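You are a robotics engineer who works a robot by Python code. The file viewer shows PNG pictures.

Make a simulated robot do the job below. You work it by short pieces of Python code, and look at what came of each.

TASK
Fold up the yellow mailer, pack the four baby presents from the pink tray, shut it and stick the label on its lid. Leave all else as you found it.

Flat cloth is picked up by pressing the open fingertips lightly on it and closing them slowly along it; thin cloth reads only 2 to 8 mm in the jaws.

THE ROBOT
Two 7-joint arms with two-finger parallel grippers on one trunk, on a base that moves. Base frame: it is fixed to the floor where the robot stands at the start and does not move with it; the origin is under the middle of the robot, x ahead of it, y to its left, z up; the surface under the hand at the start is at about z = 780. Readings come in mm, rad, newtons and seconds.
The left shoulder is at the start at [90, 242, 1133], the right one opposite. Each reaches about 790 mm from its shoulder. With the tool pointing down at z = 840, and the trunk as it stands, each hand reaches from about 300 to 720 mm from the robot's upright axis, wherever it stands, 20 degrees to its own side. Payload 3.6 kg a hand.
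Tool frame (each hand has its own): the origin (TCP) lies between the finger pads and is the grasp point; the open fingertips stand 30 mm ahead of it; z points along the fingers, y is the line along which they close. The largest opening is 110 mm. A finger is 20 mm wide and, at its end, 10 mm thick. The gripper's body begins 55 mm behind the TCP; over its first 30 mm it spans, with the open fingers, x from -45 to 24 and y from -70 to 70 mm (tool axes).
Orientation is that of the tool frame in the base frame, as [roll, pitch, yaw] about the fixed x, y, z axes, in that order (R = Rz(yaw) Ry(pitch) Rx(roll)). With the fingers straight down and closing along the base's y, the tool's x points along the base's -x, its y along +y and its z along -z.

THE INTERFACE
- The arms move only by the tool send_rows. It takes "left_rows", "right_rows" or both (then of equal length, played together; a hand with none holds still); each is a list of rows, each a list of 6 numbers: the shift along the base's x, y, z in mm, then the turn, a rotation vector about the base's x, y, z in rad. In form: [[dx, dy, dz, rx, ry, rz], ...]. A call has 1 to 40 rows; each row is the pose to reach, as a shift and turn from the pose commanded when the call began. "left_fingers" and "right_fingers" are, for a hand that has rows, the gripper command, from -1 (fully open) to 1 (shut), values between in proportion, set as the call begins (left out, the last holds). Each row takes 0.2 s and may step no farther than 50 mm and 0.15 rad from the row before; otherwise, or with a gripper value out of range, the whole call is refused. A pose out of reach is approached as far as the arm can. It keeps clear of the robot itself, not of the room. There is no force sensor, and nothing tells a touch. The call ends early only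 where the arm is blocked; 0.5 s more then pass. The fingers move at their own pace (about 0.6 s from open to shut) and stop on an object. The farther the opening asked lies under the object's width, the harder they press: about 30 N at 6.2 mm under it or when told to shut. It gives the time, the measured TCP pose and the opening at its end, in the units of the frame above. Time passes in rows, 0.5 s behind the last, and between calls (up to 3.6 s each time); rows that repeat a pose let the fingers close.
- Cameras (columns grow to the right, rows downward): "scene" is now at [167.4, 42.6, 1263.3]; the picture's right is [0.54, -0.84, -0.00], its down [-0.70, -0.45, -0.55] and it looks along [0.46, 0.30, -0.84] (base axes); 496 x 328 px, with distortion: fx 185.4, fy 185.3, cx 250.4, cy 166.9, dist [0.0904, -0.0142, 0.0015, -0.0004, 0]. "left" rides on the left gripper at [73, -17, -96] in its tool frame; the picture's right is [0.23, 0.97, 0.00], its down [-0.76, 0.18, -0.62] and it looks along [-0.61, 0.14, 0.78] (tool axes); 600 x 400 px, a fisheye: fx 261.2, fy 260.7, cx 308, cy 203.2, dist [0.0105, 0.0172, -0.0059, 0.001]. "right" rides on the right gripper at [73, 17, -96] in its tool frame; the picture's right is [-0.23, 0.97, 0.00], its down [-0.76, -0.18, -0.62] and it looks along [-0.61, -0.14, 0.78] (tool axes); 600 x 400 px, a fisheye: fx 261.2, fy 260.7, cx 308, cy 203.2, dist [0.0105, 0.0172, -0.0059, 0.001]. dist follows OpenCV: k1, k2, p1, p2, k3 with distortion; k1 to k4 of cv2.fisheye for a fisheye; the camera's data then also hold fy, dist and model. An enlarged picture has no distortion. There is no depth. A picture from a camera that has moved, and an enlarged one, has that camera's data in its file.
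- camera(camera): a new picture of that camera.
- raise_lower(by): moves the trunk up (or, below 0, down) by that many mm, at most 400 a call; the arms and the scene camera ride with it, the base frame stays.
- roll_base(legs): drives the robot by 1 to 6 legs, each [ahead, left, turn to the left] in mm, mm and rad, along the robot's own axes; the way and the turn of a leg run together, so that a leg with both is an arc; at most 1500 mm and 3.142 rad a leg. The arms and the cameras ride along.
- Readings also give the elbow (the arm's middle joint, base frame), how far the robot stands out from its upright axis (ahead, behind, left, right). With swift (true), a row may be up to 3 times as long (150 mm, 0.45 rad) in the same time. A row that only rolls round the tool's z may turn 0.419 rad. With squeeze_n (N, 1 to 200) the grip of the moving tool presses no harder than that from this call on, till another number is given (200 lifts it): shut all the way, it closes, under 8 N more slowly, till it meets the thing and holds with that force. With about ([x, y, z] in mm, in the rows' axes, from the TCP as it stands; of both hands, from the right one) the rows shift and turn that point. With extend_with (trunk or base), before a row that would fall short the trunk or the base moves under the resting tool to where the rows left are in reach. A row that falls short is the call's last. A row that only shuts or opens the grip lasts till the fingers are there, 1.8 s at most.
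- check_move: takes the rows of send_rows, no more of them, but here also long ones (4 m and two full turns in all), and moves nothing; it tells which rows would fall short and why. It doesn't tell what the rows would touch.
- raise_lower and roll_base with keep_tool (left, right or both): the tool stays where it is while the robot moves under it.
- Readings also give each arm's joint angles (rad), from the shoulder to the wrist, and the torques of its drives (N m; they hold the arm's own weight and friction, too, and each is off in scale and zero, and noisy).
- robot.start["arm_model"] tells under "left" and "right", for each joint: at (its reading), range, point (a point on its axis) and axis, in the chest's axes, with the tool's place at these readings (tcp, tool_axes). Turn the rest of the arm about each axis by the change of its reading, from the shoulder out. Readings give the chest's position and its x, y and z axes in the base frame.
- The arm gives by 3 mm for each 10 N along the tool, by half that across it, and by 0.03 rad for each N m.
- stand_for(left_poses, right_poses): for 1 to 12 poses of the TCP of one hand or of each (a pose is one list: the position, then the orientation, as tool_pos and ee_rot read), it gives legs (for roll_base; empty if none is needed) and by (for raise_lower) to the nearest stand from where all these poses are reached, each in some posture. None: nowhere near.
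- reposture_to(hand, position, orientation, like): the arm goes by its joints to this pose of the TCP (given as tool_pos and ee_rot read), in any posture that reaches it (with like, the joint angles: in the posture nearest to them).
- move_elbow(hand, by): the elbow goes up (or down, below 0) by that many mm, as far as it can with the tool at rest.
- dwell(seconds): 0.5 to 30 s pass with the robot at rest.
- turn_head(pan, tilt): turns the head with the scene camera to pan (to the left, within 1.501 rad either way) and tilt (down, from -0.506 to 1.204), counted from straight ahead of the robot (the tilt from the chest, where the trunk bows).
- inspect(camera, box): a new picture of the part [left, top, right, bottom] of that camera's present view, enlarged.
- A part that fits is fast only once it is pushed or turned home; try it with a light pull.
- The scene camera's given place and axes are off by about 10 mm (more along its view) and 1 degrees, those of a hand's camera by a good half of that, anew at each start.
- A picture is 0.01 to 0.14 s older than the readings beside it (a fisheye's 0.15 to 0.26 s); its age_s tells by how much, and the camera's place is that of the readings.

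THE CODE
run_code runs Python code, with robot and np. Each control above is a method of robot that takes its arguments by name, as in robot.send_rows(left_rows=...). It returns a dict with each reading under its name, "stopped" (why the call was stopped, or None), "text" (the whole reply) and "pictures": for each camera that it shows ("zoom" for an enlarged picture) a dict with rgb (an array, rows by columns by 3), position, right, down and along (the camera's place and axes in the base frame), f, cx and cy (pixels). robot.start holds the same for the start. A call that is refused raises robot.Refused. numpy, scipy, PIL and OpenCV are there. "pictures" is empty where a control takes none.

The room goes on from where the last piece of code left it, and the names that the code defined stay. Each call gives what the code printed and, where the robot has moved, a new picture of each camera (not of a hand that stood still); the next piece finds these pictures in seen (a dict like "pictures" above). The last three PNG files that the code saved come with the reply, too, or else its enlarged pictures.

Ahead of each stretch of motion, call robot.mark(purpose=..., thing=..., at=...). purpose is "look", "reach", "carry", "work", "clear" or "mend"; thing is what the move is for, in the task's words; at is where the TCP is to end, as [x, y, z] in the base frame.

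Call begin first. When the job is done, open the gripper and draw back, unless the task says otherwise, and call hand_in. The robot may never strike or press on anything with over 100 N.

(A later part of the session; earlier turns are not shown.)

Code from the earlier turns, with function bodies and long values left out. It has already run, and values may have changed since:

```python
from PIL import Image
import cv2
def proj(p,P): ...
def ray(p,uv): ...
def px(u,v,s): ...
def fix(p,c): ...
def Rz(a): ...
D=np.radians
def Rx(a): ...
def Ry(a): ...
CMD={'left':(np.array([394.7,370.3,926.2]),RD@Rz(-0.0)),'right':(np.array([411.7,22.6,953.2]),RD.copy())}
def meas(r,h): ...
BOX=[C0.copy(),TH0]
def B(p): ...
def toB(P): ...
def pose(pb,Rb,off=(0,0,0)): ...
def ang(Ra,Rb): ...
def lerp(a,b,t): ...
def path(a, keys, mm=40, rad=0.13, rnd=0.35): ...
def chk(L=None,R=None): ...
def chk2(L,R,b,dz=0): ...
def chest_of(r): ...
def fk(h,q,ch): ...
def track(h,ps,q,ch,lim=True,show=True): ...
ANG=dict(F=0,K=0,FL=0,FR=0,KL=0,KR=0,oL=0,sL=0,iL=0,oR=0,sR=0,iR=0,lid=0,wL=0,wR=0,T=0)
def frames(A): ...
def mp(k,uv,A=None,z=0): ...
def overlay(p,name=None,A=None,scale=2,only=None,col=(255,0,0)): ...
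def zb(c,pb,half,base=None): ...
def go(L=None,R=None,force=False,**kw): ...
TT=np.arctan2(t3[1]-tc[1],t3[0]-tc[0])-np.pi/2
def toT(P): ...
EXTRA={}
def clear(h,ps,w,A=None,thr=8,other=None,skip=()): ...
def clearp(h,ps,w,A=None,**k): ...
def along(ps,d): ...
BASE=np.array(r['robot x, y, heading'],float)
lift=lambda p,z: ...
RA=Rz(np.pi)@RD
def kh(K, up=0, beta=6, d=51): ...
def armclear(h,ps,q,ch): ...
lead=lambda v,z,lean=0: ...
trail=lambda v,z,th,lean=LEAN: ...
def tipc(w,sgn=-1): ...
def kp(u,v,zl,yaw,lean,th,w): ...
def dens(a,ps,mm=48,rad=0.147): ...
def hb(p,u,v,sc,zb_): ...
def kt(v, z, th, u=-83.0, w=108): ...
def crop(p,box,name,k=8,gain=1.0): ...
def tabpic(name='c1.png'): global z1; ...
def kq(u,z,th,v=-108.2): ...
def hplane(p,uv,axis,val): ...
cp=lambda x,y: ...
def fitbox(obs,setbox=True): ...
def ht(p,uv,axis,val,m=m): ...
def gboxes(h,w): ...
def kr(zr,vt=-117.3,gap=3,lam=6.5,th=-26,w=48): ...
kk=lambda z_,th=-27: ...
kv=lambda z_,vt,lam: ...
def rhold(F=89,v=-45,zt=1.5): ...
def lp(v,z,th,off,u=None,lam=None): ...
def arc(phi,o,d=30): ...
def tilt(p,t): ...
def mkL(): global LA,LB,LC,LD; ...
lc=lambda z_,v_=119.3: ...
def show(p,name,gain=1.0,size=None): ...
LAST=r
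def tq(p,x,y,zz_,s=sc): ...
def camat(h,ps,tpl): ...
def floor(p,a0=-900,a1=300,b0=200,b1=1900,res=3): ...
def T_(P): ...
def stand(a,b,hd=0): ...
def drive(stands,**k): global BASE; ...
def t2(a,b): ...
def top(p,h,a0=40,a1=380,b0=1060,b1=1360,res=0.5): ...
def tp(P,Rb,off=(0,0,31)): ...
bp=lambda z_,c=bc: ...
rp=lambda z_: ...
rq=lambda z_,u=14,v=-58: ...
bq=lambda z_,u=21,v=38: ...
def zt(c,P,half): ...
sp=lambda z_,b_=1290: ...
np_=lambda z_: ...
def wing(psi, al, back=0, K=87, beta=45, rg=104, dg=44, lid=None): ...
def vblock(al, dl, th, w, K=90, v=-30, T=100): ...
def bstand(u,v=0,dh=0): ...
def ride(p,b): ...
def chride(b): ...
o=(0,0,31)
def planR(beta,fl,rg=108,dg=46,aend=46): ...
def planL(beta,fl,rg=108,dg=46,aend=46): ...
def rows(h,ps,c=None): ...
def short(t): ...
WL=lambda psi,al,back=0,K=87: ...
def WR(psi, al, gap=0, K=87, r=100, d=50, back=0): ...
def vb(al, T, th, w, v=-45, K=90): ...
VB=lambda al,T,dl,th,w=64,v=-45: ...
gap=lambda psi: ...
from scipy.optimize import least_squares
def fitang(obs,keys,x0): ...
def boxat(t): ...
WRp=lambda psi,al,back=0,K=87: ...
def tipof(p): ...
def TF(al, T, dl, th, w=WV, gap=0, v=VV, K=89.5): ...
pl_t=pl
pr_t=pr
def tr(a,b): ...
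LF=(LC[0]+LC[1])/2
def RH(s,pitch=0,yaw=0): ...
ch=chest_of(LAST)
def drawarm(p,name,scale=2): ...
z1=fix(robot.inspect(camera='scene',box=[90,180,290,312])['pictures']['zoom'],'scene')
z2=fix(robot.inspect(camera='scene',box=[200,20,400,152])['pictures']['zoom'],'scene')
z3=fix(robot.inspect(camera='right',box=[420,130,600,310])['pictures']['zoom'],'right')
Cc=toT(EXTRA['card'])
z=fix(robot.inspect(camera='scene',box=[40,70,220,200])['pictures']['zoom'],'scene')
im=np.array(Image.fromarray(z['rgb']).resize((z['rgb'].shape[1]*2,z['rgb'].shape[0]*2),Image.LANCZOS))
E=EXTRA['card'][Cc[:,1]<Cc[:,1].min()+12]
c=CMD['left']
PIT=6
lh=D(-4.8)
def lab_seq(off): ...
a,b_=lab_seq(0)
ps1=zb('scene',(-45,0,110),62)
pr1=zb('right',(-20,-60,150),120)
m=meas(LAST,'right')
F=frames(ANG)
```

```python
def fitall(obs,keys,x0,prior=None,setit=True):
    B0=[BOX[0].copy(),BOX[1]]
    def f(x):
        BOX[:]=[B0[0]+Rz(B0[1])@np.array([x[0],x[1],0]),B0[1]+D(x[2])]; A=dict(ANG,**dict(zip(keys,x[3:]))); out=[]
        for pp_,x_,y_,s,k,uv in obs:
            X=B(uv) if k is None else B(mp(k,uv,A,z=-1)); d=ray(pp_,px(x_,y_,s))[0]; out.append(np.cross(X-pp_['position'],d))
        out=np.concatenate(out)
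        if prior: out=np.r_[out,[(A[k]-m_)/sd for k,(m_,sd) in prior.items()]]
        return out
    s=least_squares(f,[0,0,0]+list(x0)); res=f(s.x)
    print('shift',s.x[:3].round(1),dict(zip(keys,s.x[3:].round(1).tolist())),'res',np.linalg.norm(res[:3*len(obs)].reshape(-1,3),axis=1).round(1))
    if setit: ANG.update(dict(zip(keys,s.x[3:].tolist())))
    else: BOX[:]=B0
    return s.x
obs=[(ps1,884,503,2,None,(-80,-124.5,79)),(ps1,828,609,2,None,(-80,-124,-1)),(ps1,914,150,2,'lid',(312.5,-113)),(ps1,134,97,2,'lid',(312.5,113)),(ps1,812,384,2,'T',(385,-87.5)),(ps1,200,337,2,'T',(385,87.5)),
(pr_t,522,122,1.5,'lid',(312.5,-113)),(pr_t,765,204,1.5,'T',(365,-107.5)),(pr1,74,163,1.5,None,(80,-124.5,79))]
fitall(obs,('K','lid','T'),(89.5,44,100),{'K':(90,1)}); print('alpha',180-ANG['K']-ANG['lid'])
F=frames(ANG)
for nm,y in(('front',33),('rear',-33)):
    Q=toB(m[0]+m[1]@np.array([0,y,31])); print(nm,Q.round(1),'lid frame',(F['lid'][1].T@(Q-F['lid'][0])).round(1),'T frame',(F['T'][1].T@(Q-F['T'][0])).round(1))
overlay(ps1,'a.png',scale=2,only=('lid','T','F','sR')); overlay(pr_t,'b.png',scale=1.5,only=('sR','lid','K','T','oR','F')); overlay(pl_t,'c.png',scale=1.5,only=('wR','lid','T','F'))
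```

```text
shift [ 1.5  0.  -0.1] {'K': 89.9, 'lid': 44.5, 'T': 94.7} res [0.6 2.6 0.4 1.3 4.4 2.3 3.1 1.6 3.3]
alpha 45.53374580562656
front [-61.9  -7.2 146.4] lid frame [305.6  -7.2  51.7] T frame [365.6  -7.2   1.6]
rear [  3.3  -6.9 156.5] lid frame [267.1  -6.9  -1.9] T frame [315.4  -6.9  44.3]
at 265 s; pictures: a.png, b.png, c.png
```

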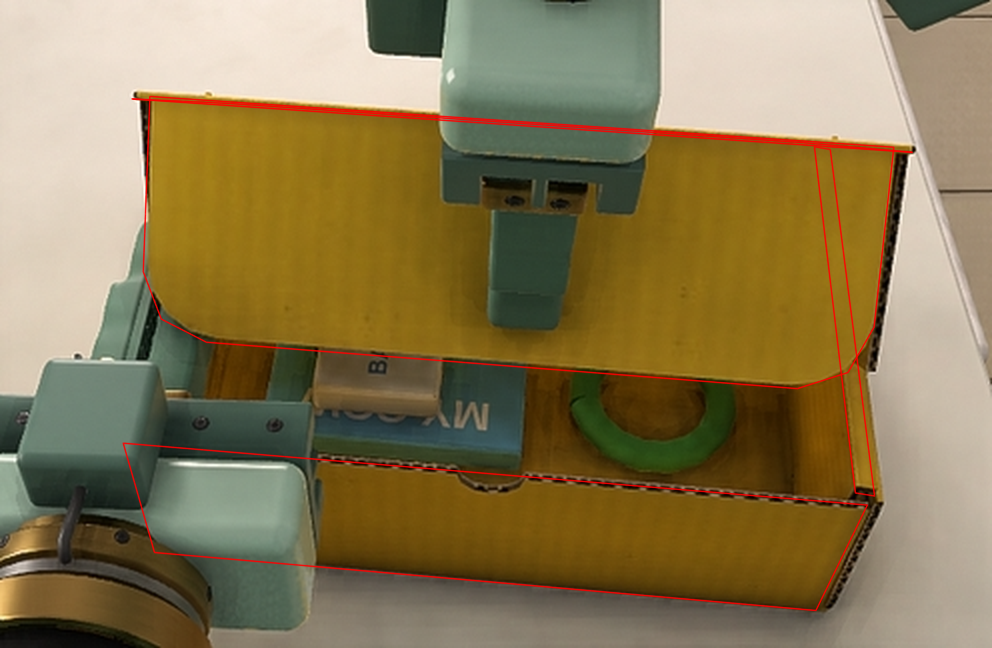

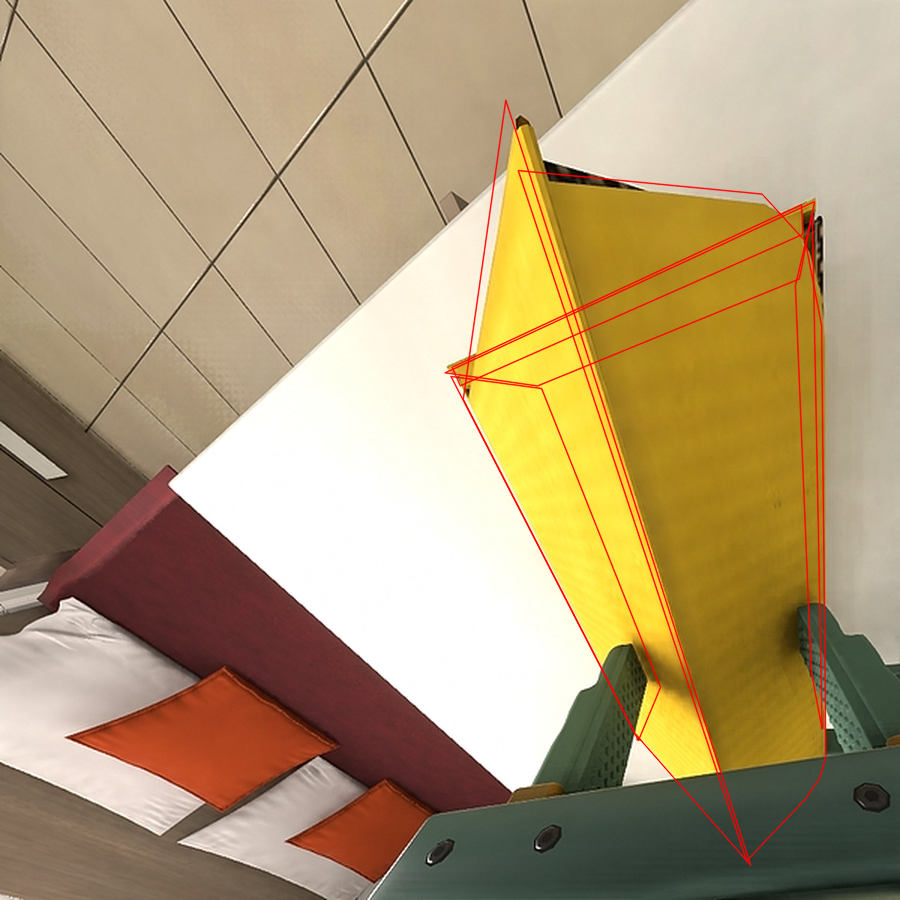

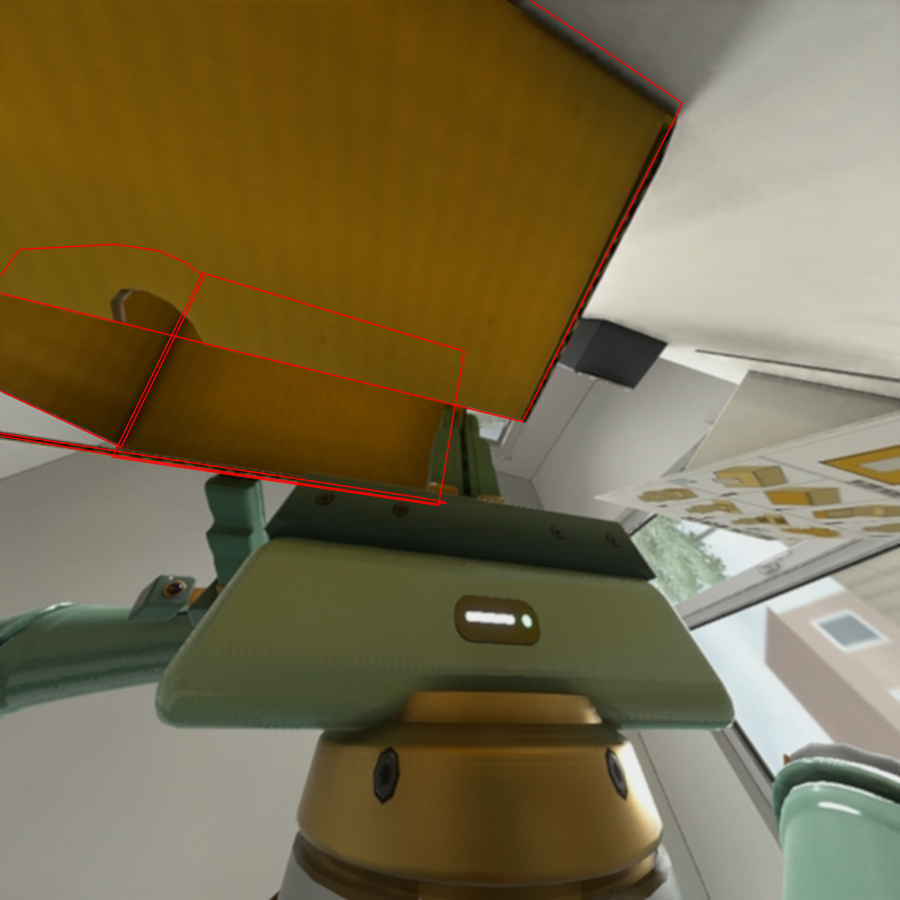

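```python
c=CMD['left']; cR=CMD['right']; dB=lambda p,d:(p[0]+Rz(BOX[1])@np.array(d,float),p[1])
Ls=[c,dB(c,(-6,0,-4)),dB(c,(-28,0,-4)),dB(c,(-50,3,-2)),dB(c,(-58,36,4))]
R1=dB(cR,(2.5,0,0)); A=dict(ANG,T=101)
for q in Ls: print(tipof(q).round(),clear('left',q,12,A,thr=9))
chk(Ls,[R1]*5)
robot.mark(purpose='clear',thing='left wing of the mailer lid',at=[float(x) for x in Ls[-1][0]])
r=go(Ls,[R1],lw=12,rw=61)
ps1=zb('scene',(-45,0,110),62); overlay(ps1,'a.png',scale=2,only=('lid','T','F'),A=A)
pr_t=zb('right',(-10,-80,130),170); overlay(pr_t,'b.png',scale=1.5,only=('sR','lid','K','T','oR','F'),A=A)
pl_t=zb('left',(-40,50,120),130); overlay(pl_t,'c.png',scale=1.5,only=('wL','lid','T','F','oL'),A=A)
```

```text
[-20. 108. 112.] [('T', 'fin-', 1.0), ('wL', 'fin+', 2.4)]
[-26. 108. 108.] [('T', 'fin-', 5.4), ('wL', 'fin+', 2.8), ('table', 'cam', 7.0)]
[-48. 108. 108.] [('T', 'fin-', 7.3), ('wL', 'tip+', 3.7)]
[-70. 111. 110.] []
[-78. 144. 116.] []
every row is in reach
left tcpB [-108.6  142.4  118.5] errB [ 0.3 -0.   0.4] rot [ 0.001  0.003 -0.001] w 12.4 q [ 1.04  0.74 -1.88  2.37 -0.03 -2.24  2.54] elb [153. 509. 972.]
right tcpB [-31.   -6.1 183. ] errB [-2.4  2.   3.2] rot [-0.     0.005 -0.   ] w 61.7 q [ 1.87  0.19 -1.66  1.63 -2.17  1.77  2.47] elb [ 373. -172. 1173.]
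at 267 s; pictures: scene, right, left, a.png, b.png, c.png
```

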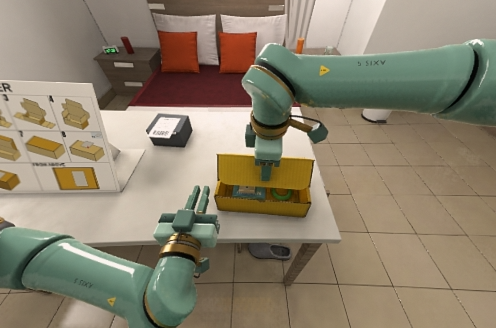

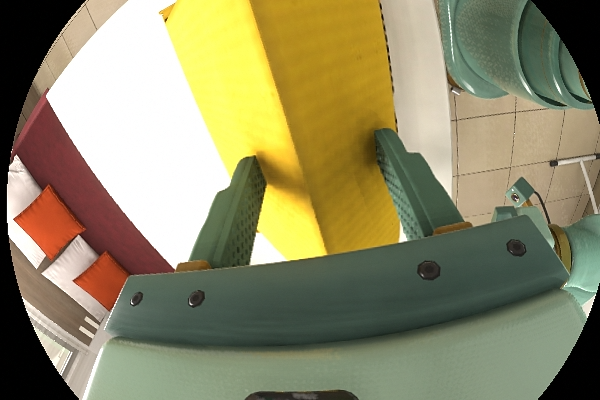

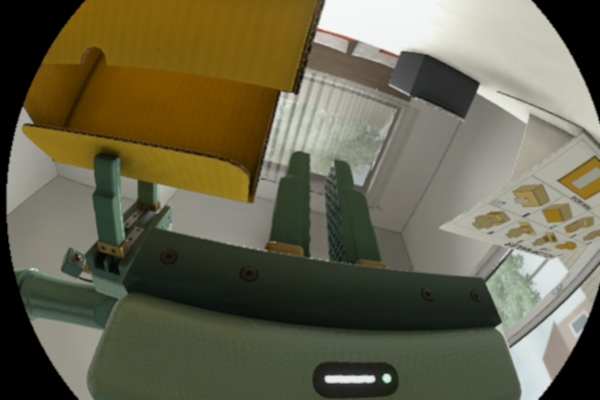

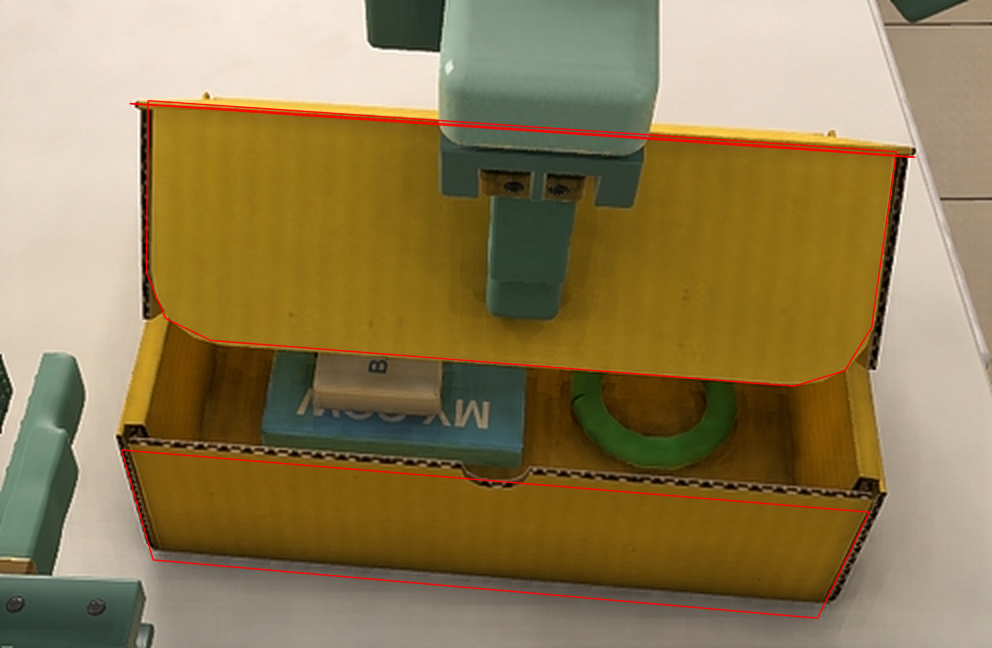

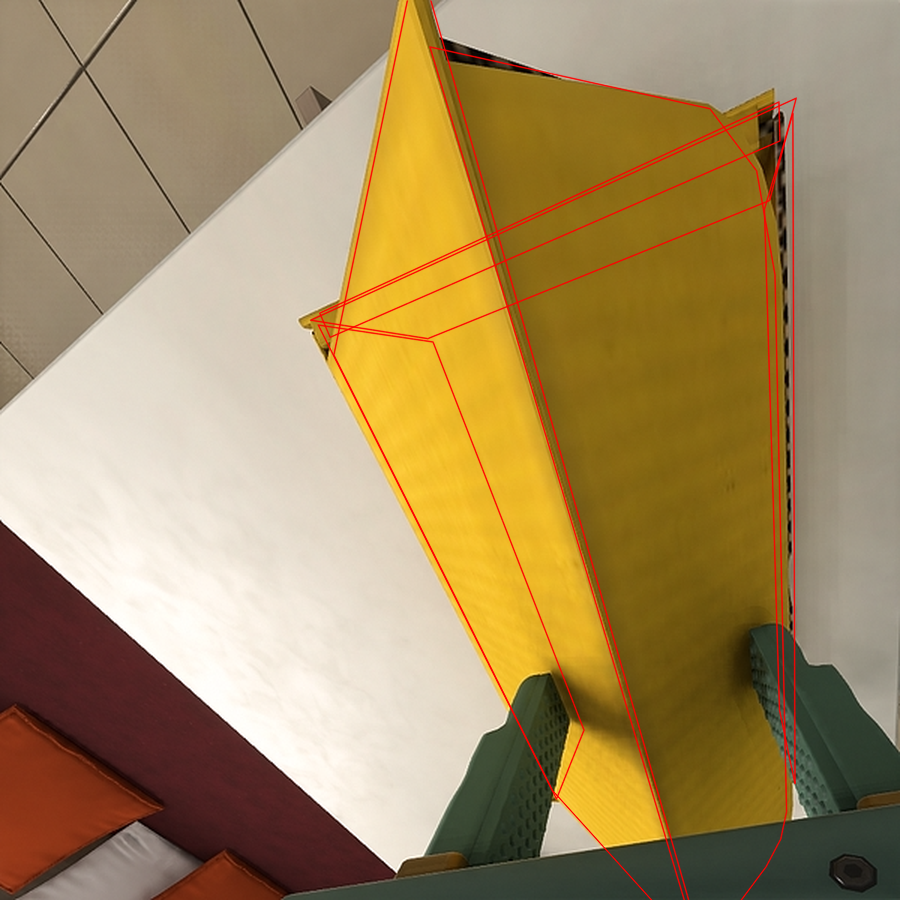

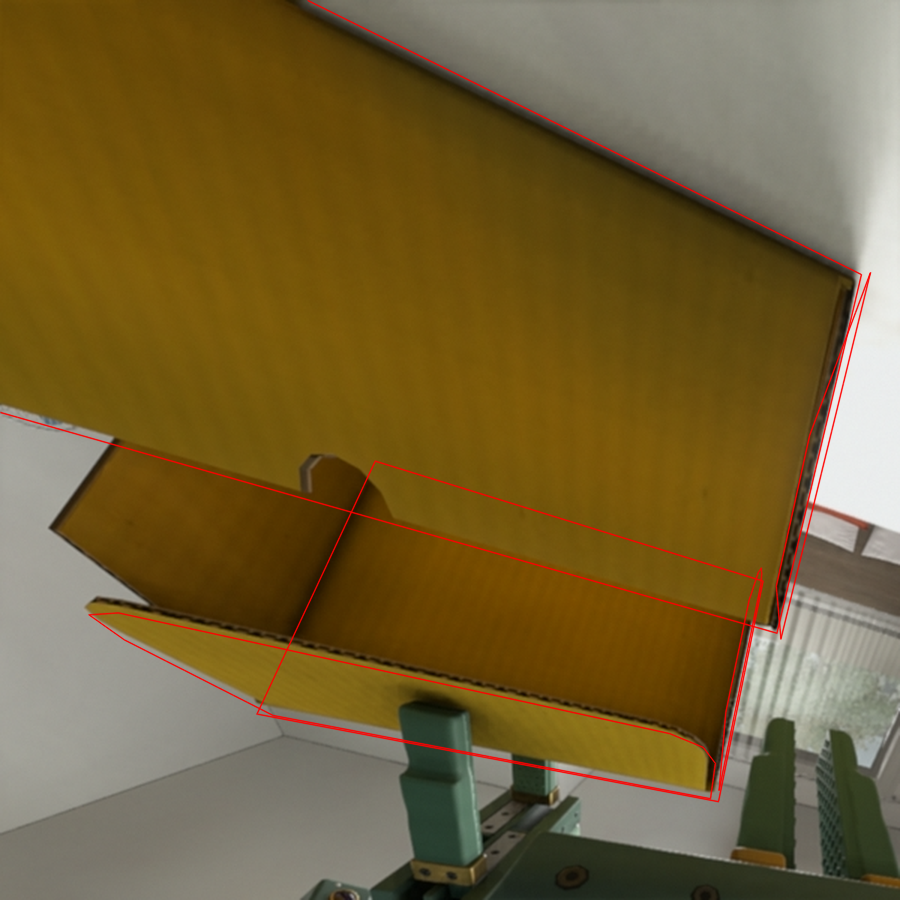

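```python
obs=[(ps1,886,492,2,None,(-80,-124.5,79)),(ps1,117,432,2,None,(-80,124.5,79)),(ps1,832,602,2,None,(-80,-124,-1)),(ps1,153,548,2,None,(-80,124,-1)),(ps1,914,150,2,'lid',(312.5,-113)),(ps1,134,103,2,'lid',(312.5,113)),(ps1,808,383,2,'T',(385,-87.5)),(ps1,205,340,2,'T',(385,87.5)),
(pl_t,100,598,1.5,'T',(385,-87.5)),(pl_t,680,727,1.5,'T',(385,87.5)),(pl_t,712,792,1.5,'lid',(312.5,112)),(pl_t,776,626,1.5,None,(-80,124.5,79)),(pl_t,855,277,1.5,None,(-80,124,-1)),
(pr_t,299,320,1.5,None,(80,-124.5,79)),(pr_t,774,89,1.5,None,(-80,-124.5,79))]
fitall(obs,('K','lid','T'),(89.5,44,100),{'K':(90,1)}); AL=180-ANG['K']-ANG['lid']; print('alpha',AL)
m=meas(LAST,'right'); F=frames(ANG)
for nm,y in(('front',30.85),('rear',-30.85)):
    Q=toB(m[0]+m[1]@np.array([0,y,31])); print(nm,Q.round(1),'lid frame',(F['lid'][1].T@(Q-F['lid'][0])).round(1),'T frame',(F['T'][1].T@(Q-F['T'][0])).round(1))
overlay(ps1,'a.png',scale=2,only=('lid','T','F','sR')); overlay(pr_t,'b.png',scale=1.5,only=('sR','lid','K','T','oR','F')); overlay(pl_t,'c.png',scale=1.5,only=('wR','lid','T','F'))
```

```text
shift [ 6.3 -1.4  0.2] {'K': 89.6, 'lid': 46.7, 'T': 98.2} res [0.5 0.4 1.8 1.4 1.1 1.  3.2 3.6 2.3 5.4 2.7 4.4 3.1 3.5 2.2]
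alpha 43.721883656340395
front [-63.1  -4.6 147.7] lid frame [309.3  -4.6  47.2] T frame [360.6  -4.6  -4.7]
rear [ -2.1  -4.7 157.1] lid frame [271.6  -4.7  -1.7] T frame [317.6  -4.7  39.5]
at 267 s; pictures: a.png, b.png, c.png
```

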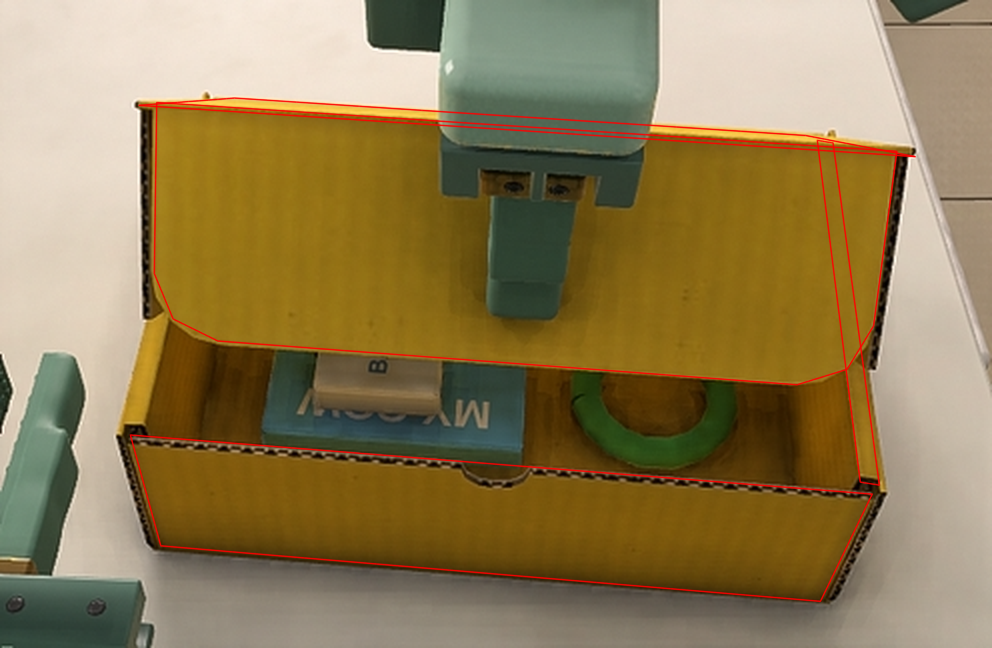

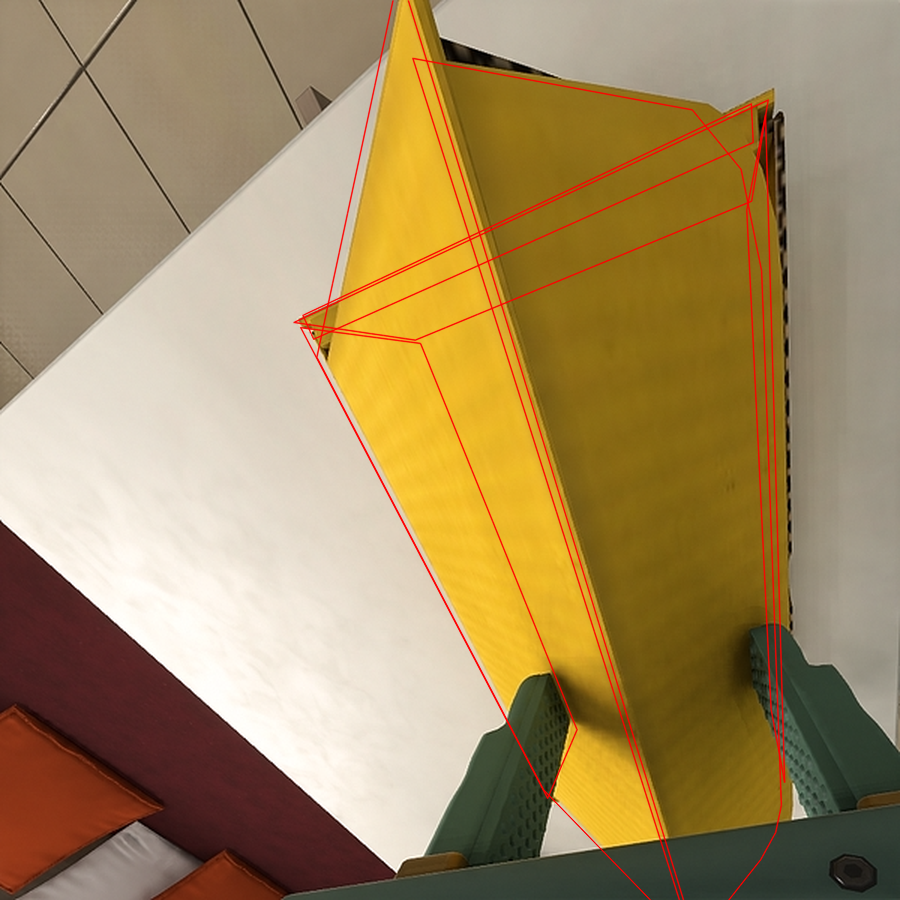

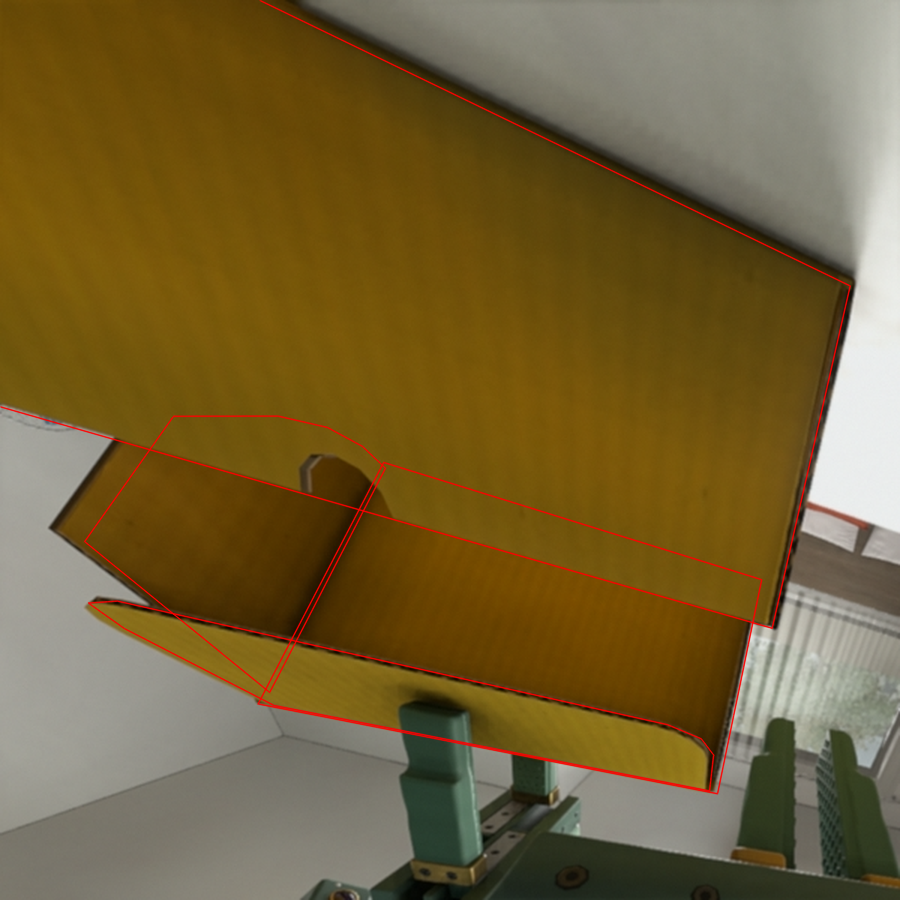

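```python
from scipy.optimize import brentq
def VP(al,T,s,w,v=-6,K=89.6,comp=(2,0,-2.6)):
    A=dict(ANG,K=K,lid=180-K-al,T=T); Pr=mp('lid',(312.5-s,v),A,z=-2)
    f=lambda dl:np.linalg.norm(mp('T',(312.5+dl,v),A,z=-3)-Pr)-w
    dl=brentq(f,max(5,-s*np.cos(D(T))),120); Pf=mp('T',(312.5+dl,v),A,z=-3); d=Pr-Pf; th=np.degrees(np.arctan2(d[2],d[0]))
    return pose(Pr+np.array(comp),Rz(D(-90))@Rx(D(th))@RA,(0,-w/2,31)),A,dl,th
q,A,dl,th=VP(43.7,96.5,41,61.7); print(dl,th,toB(q[0]),toB(CMD['right'][0]))
seq=[]
for al,T,s in((43,108,41),(39,109,41.5),(35,110,42.5),(31,110,44),(27,110,46),(22,110,48)):
    q,A,dl,th=VP(al,T,s,53.5); seq.append(q); tip=mp('T',(385,0),A,z=-2)
    print(al,T,s,'dl %.1f th %.1f'%(dl,th),'flap edge',tip.round(1),clear('right',q,53.5,A,thr=14,skip=('lid','T')))
track('right',seq,LAST['right_joint angles'],chest_of(LAST)); chk(None,seq)
```

```text
48.04142561875171 8.813904498343724 [-35.05006369  -6.         180.44311219] [-34.88853654  -6.60393105 179.87011074]
43 108 41 dl 45.7 th 14.5 flap edge [-65.    0.  118.1] []
39 109 41.5 dl 46.2 th 19.0 flap edge [-66.3   0.  107.4] []
35 110 42.5 dl 46.4 th 22.8 flap edge [-66.7   0.   96.8] []
31 110 44 dl 45.0 th 24.3 flap edge [-67.7   0.   86.6] []
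27 110 46 dl 42.8 th 24.6 flap edge [-67.9   0.   76.3] []
22 110 48 dl 40.2 th 25.5 flap edge [-67.2   0.   63.5] [('F', 'tip+', 12.7)]
0 [ 1.87  0.21 -1.69  1.7  -2.26  1.74  2.55] err 0.0 elbow [ 373. -175. 1171.] wrist [ 388.  113. 1143.]
1 [ 1.86  0.21 -1.72  1.78 -2.36  1.72  2.66] err 0.0 elbow [ 373. -177. 1169.] wrist [ 367.  110. 1129.]
2 [ 1.86  0.21 -1.75  1.84 -2.44  1.71  2.74] err 0.0 elbow [ 373. -176. 1166.] wrist [ 350.  108. 1115.]
3 [ 1.85  0.21 -1.77  1.87 -2.49  1.7   2.78] err 0.0 elbow [ 373. -175. 1162.] wrist [ 343.  107. 1105.]
4 [ 1.83  0.2  -1.79  1.88 -2.51  1.7   2.8 ] err 0.0 elbow [ 374. -175. 1158.] wrist [ 339.  106. 1097.]
5 [ 1.82  0.2  -1.81  1.89 -2.55  1.69  2.83] err 0.0 elbow [ 374. -173. 1152.] wrist [ 334.  106. 1086.]
every row is in reach
at 267 s; pictures: scene
```

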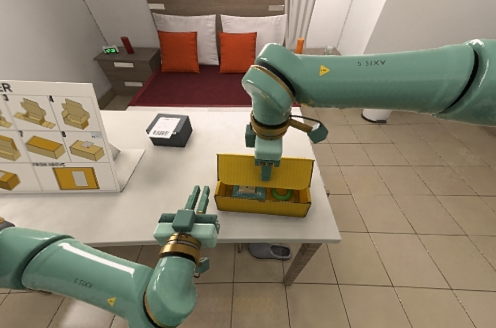

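```python
robot.mark(purpose='work',thing='mailer lid and front flap',at=[float(x) for x in seq[3][0]])
r=go(None,dens(CMD['right'],seq[:4]),rw=52.8)
ANG.update(VP(31,110,44,53.5)[1])
ps1=zb('scene',(-45,0,90),62); overlay(ps1,'a.png',scale=2,only=('lid','T','F'))
pr_t=zb('right',(-40,-90,110),150); overlay(pr_t,'b.png',scale=1.5,only=('sR','lid','T','F'))
pl_t=zb('left',(-60,50,100),130); overlay(pl_t,'c.png',scale=1.5,only=('lid','T','F'))
```

```text
right tcpB [-52.6  -4.1 152.5] errB [-2.8  1.9  2.1] rot [ 0. -0.  0.] w 53.7 q [ 1.85  0.2  -1.77  1.88 -2.49  1.72  2.78] elb [ 375. -176. 1162.]
at 268 s; pictures: scene, right, a.png, b.png, c.png
```

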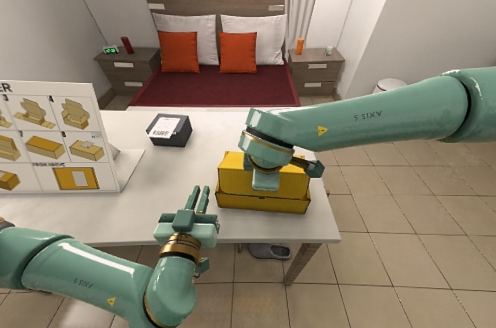

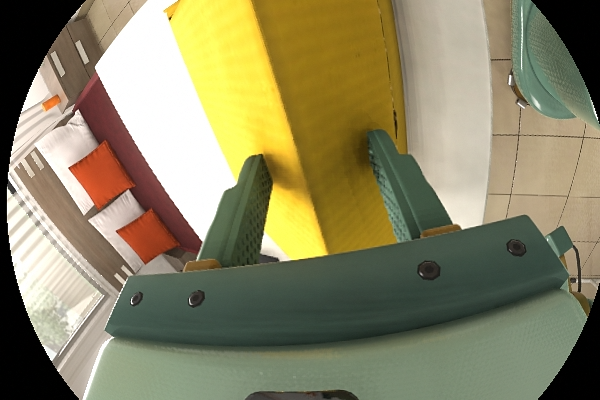

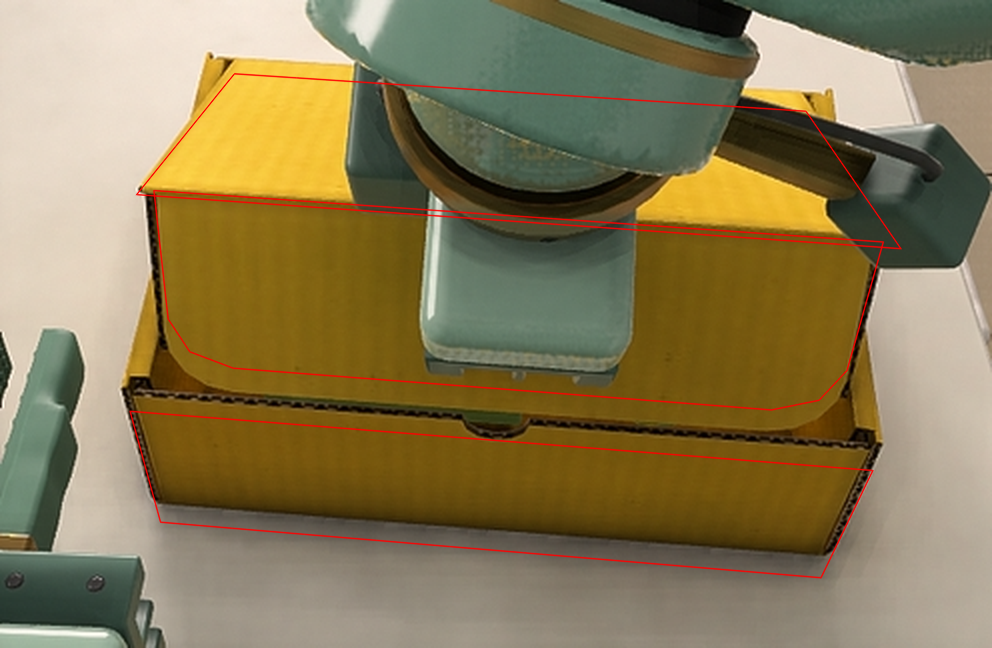

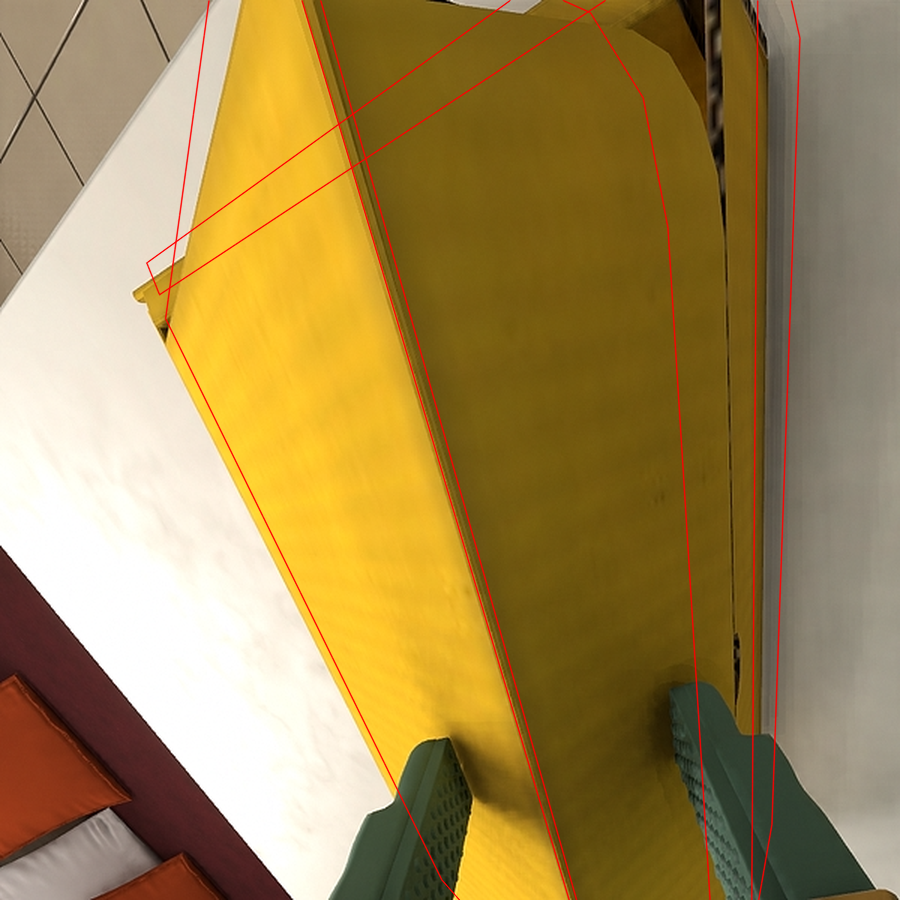

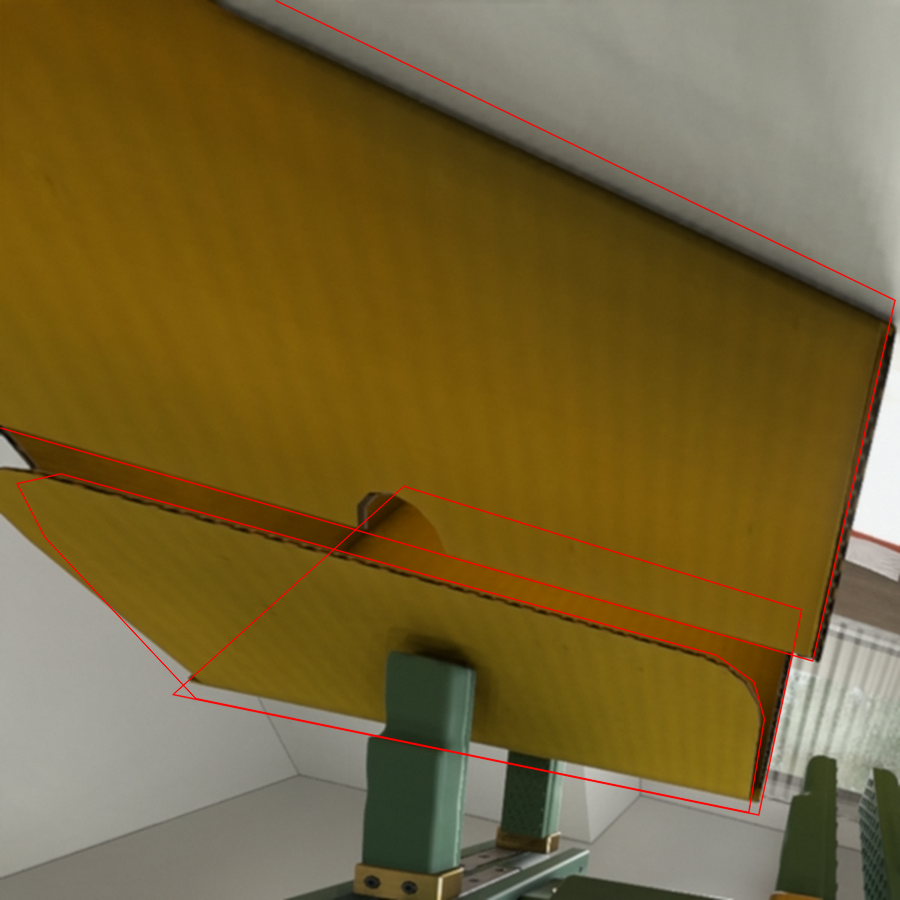

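```python
def fit2(obs,x0,lines=(),prior=None):
    # x: du,dv,yaw,pitch(front up, about the back bottom edge),K,lid,T
    def X(x,k,uv):
        A=dict(ANG,K=x[4],lid=x[5],T=x[6]); q=np.array(uv,float) if k is None else mp(k,uv,A,z=-1)
        c=np.array([80,0,-2.]); q=Rz(D(x[2]))@(c+Ry(D(x[3]))@(q-c))+[x[0],x[1],0]; return B(q)
    def f(x):
        out=[np.cross(X(x,k,uv)-p_['position'],ray(p_,px(a,b,s))[0]) for p_,a,b,s,k,uv in obs]
        for p_,a,b,s,k,u0,u1 in lines:
            P0,P1=X(x,k,u0),X(x,k,u1); d=ray(p_,px(a,b,s))[0]; n=np.cross(P1-P0,d); out.append([1.5*(P0-p_['position'])@n/np.linalg.norm(n)])
        return np.r_[np.concatenate(out),(x[4]-90)/1.0]
    s=least_squares(f,x0); r_=f(s.x); print(s.x.round(1),'alpha',round(180-s.x[4]-s.x[5],1),'res',np.linalg.norm(r_[:3*len(obs)].reshape(-1,3),axis=1).round(1),r_[3*len(obs):].round(1)); return s.x
obs=[(ps1,881,444,2,None,(-80,-124.5,79)),(ps1,123,385,2,None,(-80,124.5,79)),(ps1,829,554,2,None,(-80,-124,-1)),(ps1,155,501,2,None,(-80,124,-1)),(ps1,140,188,2,'lid',(312.5,113)),(ps1,208,54,2,None,(80,124,79)),(ps1,831,91,2,None,(80,-124,79)),
(pl_t,757,801,1.5,'lid',(312.5,112)),(pl_t,190,680,1.5,'lid',(312.5,-113)),(pl_t,820,660,1.5,None,(-80,124.5,79)),(pl_t,894,326,1.5,None,(-80,124,-1)),(pr_t,134,294,1.5,None,(80,-124.5,79))]
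Te=('T',(385,-80),(385,80)); Ft=('F',(-156.7,-100),(-156.7,100)); Cr=('lid',(312.5,-100),(312.5,100))
lines=[(ps1,300,391,2)+Te,(ps1,700,424,2)+Te,(pl_t,200,516,1.5)+Te,(pl_t,600,626,1.5)+Te,(pr_t,728,420,1.5)+Te,(pr_t,734,600,1.5)+Te,(ps1,300,402,2)+Ft,(ps1,700,433,2)+Ft,(pl_t,200,484,1.5)+Ft,(pl_t,600,601,1.5)+Ft,(pr_t,716,120,1.5)+Ft,(pr_t,430,430,1.5)+Cr,(pr_t,540,790,1.5)+Cr]
x=fit2(obs,[7,0,0,1,90,60,104],lines)
m=meas(LAST,'right'); A=dict(ANG,K=x[4],lid=x[5],T=x[6]); F=frames(A)
for nm,y in(('front',26.85),('rear',-26.85)):
    Q=Rz(-D(x[2]))@(toB(m[0]+m[1]@np.array([0,y,31]))-[x[0],x[1],0]); c=np.array([80,0,-2.]); Q=c+Ry(-D(x[3]))@(Q-c); print(nm,Q.round(1),'lid frame',(F['lid'][1].T@(Q-F['lid'][0])).round(1),'T frame',(F['T'][1].T@(Q-F['T'][0])).round(1))
print('flap edge',mp('T',(385,0),A,z=-1).round(1),'wall top',mp('F',(-156.7,0),A,z=-1).round(1))
print(LAST['right_joint torques'])
```

```text
[ 8.2  0.3  0.1  0.3 90.6 60.7 97.8] alpha 28.7 res [1.1 0.8 2.3 1.7 0.7 0.9 0.7 1.8 1.4 3.  2.4 5.3] [ 3.2  2.1 -0.1 -0.2 -1.5 -2.4  0.6  0.5  0.5  1.3 -2.1 -1.  -1.8  0.6]
front [-73.2  -4.3 112.4] lid frame [307.3  -4.3  41.5] T frame [355.3  -4.3  -1.6]
rear [-24.3  -4.4 134.7] lid frame [275.1  -4.4  -1.6] T frame [317.   -4.4  36.1]
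flap edge [-83.2   0.   84.4] wall top [-80.4   0.   76.7]
[12.23, 1.02, 6.76, -1.0, -0.3, -0.34, 0.07]
at 268 s; pictures: none, as the robot has not moved
```

```python
BOX[:]=[B((x[0],x[1],0)),BOX[1]+D(x[2])]; ANG.update(K=x[4],lid=x[5],T=x[6],wL=87,wR=87)
def mkR(z,xh):
    z=np.array(z,float); z/=np.linalg.norm(z); xh=np.array(xh,float); xh-=z*(xh@z); xh/=np.linalg.norm(xh); return np.stack([xh,np.cross(z,xh),z],1)
c=CMD['left']; mR=(meas(LAST,'right'),54)
for zz,xh,v in(((0.15,-0.55,-0.82),(-0.7,0.7,0),40),((0.15,-0.65,-0.75),(-0.8,0.5,0),30),((0.25,-0.65,-0.72),(-0.7,0.6,0),30)):
    Rs_=mkR(zz,xh)
    for u in np.arange(110,80,-0.5):
        q=pose((u,v,64),Rs_,o); cl=[k for k in clear('left',q,0,thr=0.8) if k[0] in('K','lid')]
        if cl: break
    print(u,cl,clear('left',q,0,thr=25,other=mR),np.degrees(ang(c[1],q[1])).round())
    mid=pose((20,165,150),Rz(-BOX[1])@lerp(c,q,0.55)[1],o)
    Ls=path(c,[mid,pose((u+10,v+45,115),Rs_,o),dB(q,(7,0,0))],mm=42,rad=0.145)+[q]
    print(len(Ls)); clearp('left',Ls[:-2],0,thr=15,other=mR); print(short(chk2(Ls,None,BASE)))
```

```text
96.5 [('K', 'tip-', 0.6), ('lid', 'tip-', 0.6)] [('K', 'tip-', 0.6), ('lid', 'tip-', 0.6), ('wL', 'cam', 4.0)] 80.0
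12
OK
110.0 [('lid', 'cam', -7.9)] [('K', 'fin-', 13.3), ('lid', 'cam', -7.9), ('wL', 'cam', -7.9), ('oL', 'body', 22.3)] 79.0
12
OK
110.0 [('lid', 'cam', -10.1)] [('K', 'fin-', 9.1), ('lid', 'cam', -10.1), ('FL', 'cam', 23.1), ('wL', 'cam', -10.8), ('oL', 'cam', 11.7), ('sL', 'cam', 11.7), ('iL', 'cam', 14.4)] 73.0
12
OK
at 268 s; pictures: scene
```

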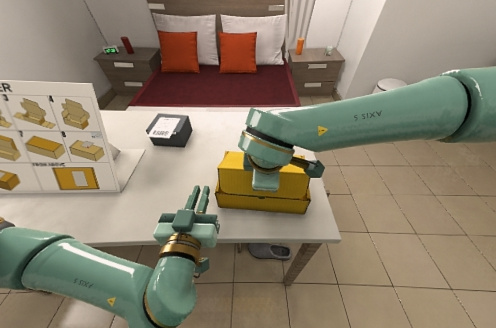

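```python
for zz,xh,v in(((0.12,-0.42,-0.9),(-0.7,0.7,0),40),((0.1,-0.45,-0.88),(-0.55,0.8,0),40),((0.1,-0.38,-0.92),(-0.8,0.6,0),45)):
    Rs_=mkR(zz,xh)
    for u in np.arange(110,80,-0.5):
        q=pose((u,v,64),Rs_,o); cl=[k for k in clear('left',q,0,thr=0.8) if k[0] in('K','lid')]
        if cl: break
    print(u,cl,clear('left',q,0,thr=30,other=mR),np.degrees(ang(c[1],q[1])).round())
    mid=pose((20,165,150),Rz(-BOX[1])@lerp(c,q,0.55)[1],o)
    Ls=path(c,[mid,pose((u+10,v+40,115),Rs_,o),dB(q,(7,0,0))],mm=42,rad=0.145)+[q]
    print(len(Ls)); clearp('left',Ls[:-2],0,thr=15,other=mR); print(short(chk2(Ls,None,BASE)),min(armclear('left',Ls,LAST['left_joint angles'],chest_of(LAST))))
```

```text
96.0 [('K', 'tip-', 0.8)] [('K', 'tip-', 0.8), ('lid', 'tip-', 0.8), ('wL', 'cam', 6.7), ('hand', 'body', 70.9)] 83.0
13
OK 252
95.5 [('lid', 'tip-', 0.8)] [('K', 'tip-', 0.8), ('lid', 'tip-', 0.8), ('wL', 'cam', 18.7), ('hand', 'body', 77.1)] 86.0
13
OK 244
95.0 [('K', 'tip-', 0.4), ('lid', 'tip-', 0.4)] [('K', 'tip-', 0.4), ('lid', 'tip-', 0.4), ('T', 'cam', 24.8), ('wL', 'cam', 5.6), ('hand', 'body', 70.9)] 82.0
13
OK 252
at 268 s; pictures: scene
```

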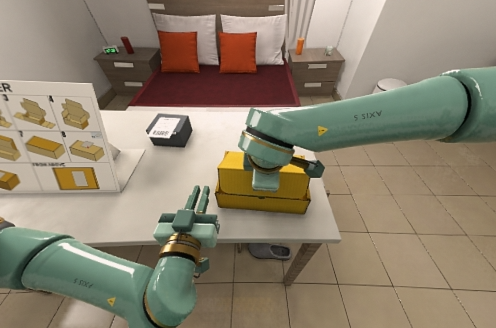

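```python
Rs_=mkR((0.1,-0.45,-0.88),(-0.55,0.8,0)); u=95.0; v=40; q=pose((u,v,64),Rs_,o)
mid=pose((20,165,150),Rz(-BOX[1])@lerp(c,q,0.55)[1],o)
Ls=path(c,[mid,pose((u+10,v+40,115),Rs_,o),dB(q,(7,0,0))],mm=42,rad=0.145)+[q]
print('now',VP(28.7,97.8,37.4,53.7,v=-6.3,K=90.6)[2:],toB(VP(28.7,97.8,37.4,53.7,v=-6.3,K=90.6)[0][0]).round(1),toB(CMD['right'][0]).round(1))
S=[VP(al,T,s,53.7,v=-6.3,K=90.6) for al,T,s in((29.2,102,40),(29.7,106,42),(30,110,44))]
for s_ in S: print(toB(s_[0][0]).round(1),s_[2:],mp('T',(385,0),s_[1],z=-1).round(1))
Rs=[CMD['right']]*len(Ls)+[s_[0] for s_ in S]
robot.mark(purpose='mend',thing='mailer: stop behind its back wall',at=[float(x) for x in q[0]])
r=go(Ls,Rs,lw=0); ANG.update(S[-1][1])
ps1=zb('scene',(-20,0,90),66); overlay(ps1,'a.png',scale=2,only=('lid','T','F'))
pr_t=zb('right',(-50,-90,100),150); overlay(pr_t,'b.png',scale=1.5,only=('sR','lid','T','F'))
pl_t=zb('left',(20,100,90),170); overlay(pl_t,'c.png',scale=1.5,only=('lid','T','oL','K'))
```

```text
now (40.798208447627886, np.float64(22.23126770396203)) [-58.6  -6.3 151. ] [-58.   -6.2 150.4]
[-55.9  -6.3 150.5] (41.61959302483711, np.float64(22.47149607403167)) [-78.1   0.   84.1]
[-54.1  -6.3 149.6] (43.24654277897768, np.float64(23.72008564805898)) [-73.2   0.   84.1]
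[-52.6  -6.3 147.9] (45.33426958016002, np.float64(25.55418069468167)) [-68.2   0.   83.8]
left tcpB [93.8 53.4 92.2] errB [ 1.9 -0.6  0.8] rot [-0.003 -0.001 -0.001] w 0.0 q [ 1.76  0.32 -1.95  1.09  2.39 -1.01 -0.1 ] elb [ 287.  411. 1133.]
right tcpB [-54.6  -3.2 150.3] errB [-1.9  3.1  2.4] rot [-0.006  0.007  0.001] w 52.7 q [ 1.86  0.2  -1.79  1.86 -2.49  1.69  2.79] elb [ 375. -172. 1164.]
at 272 s; pictures: scene, right, left, a.png, b.png, c.png
```

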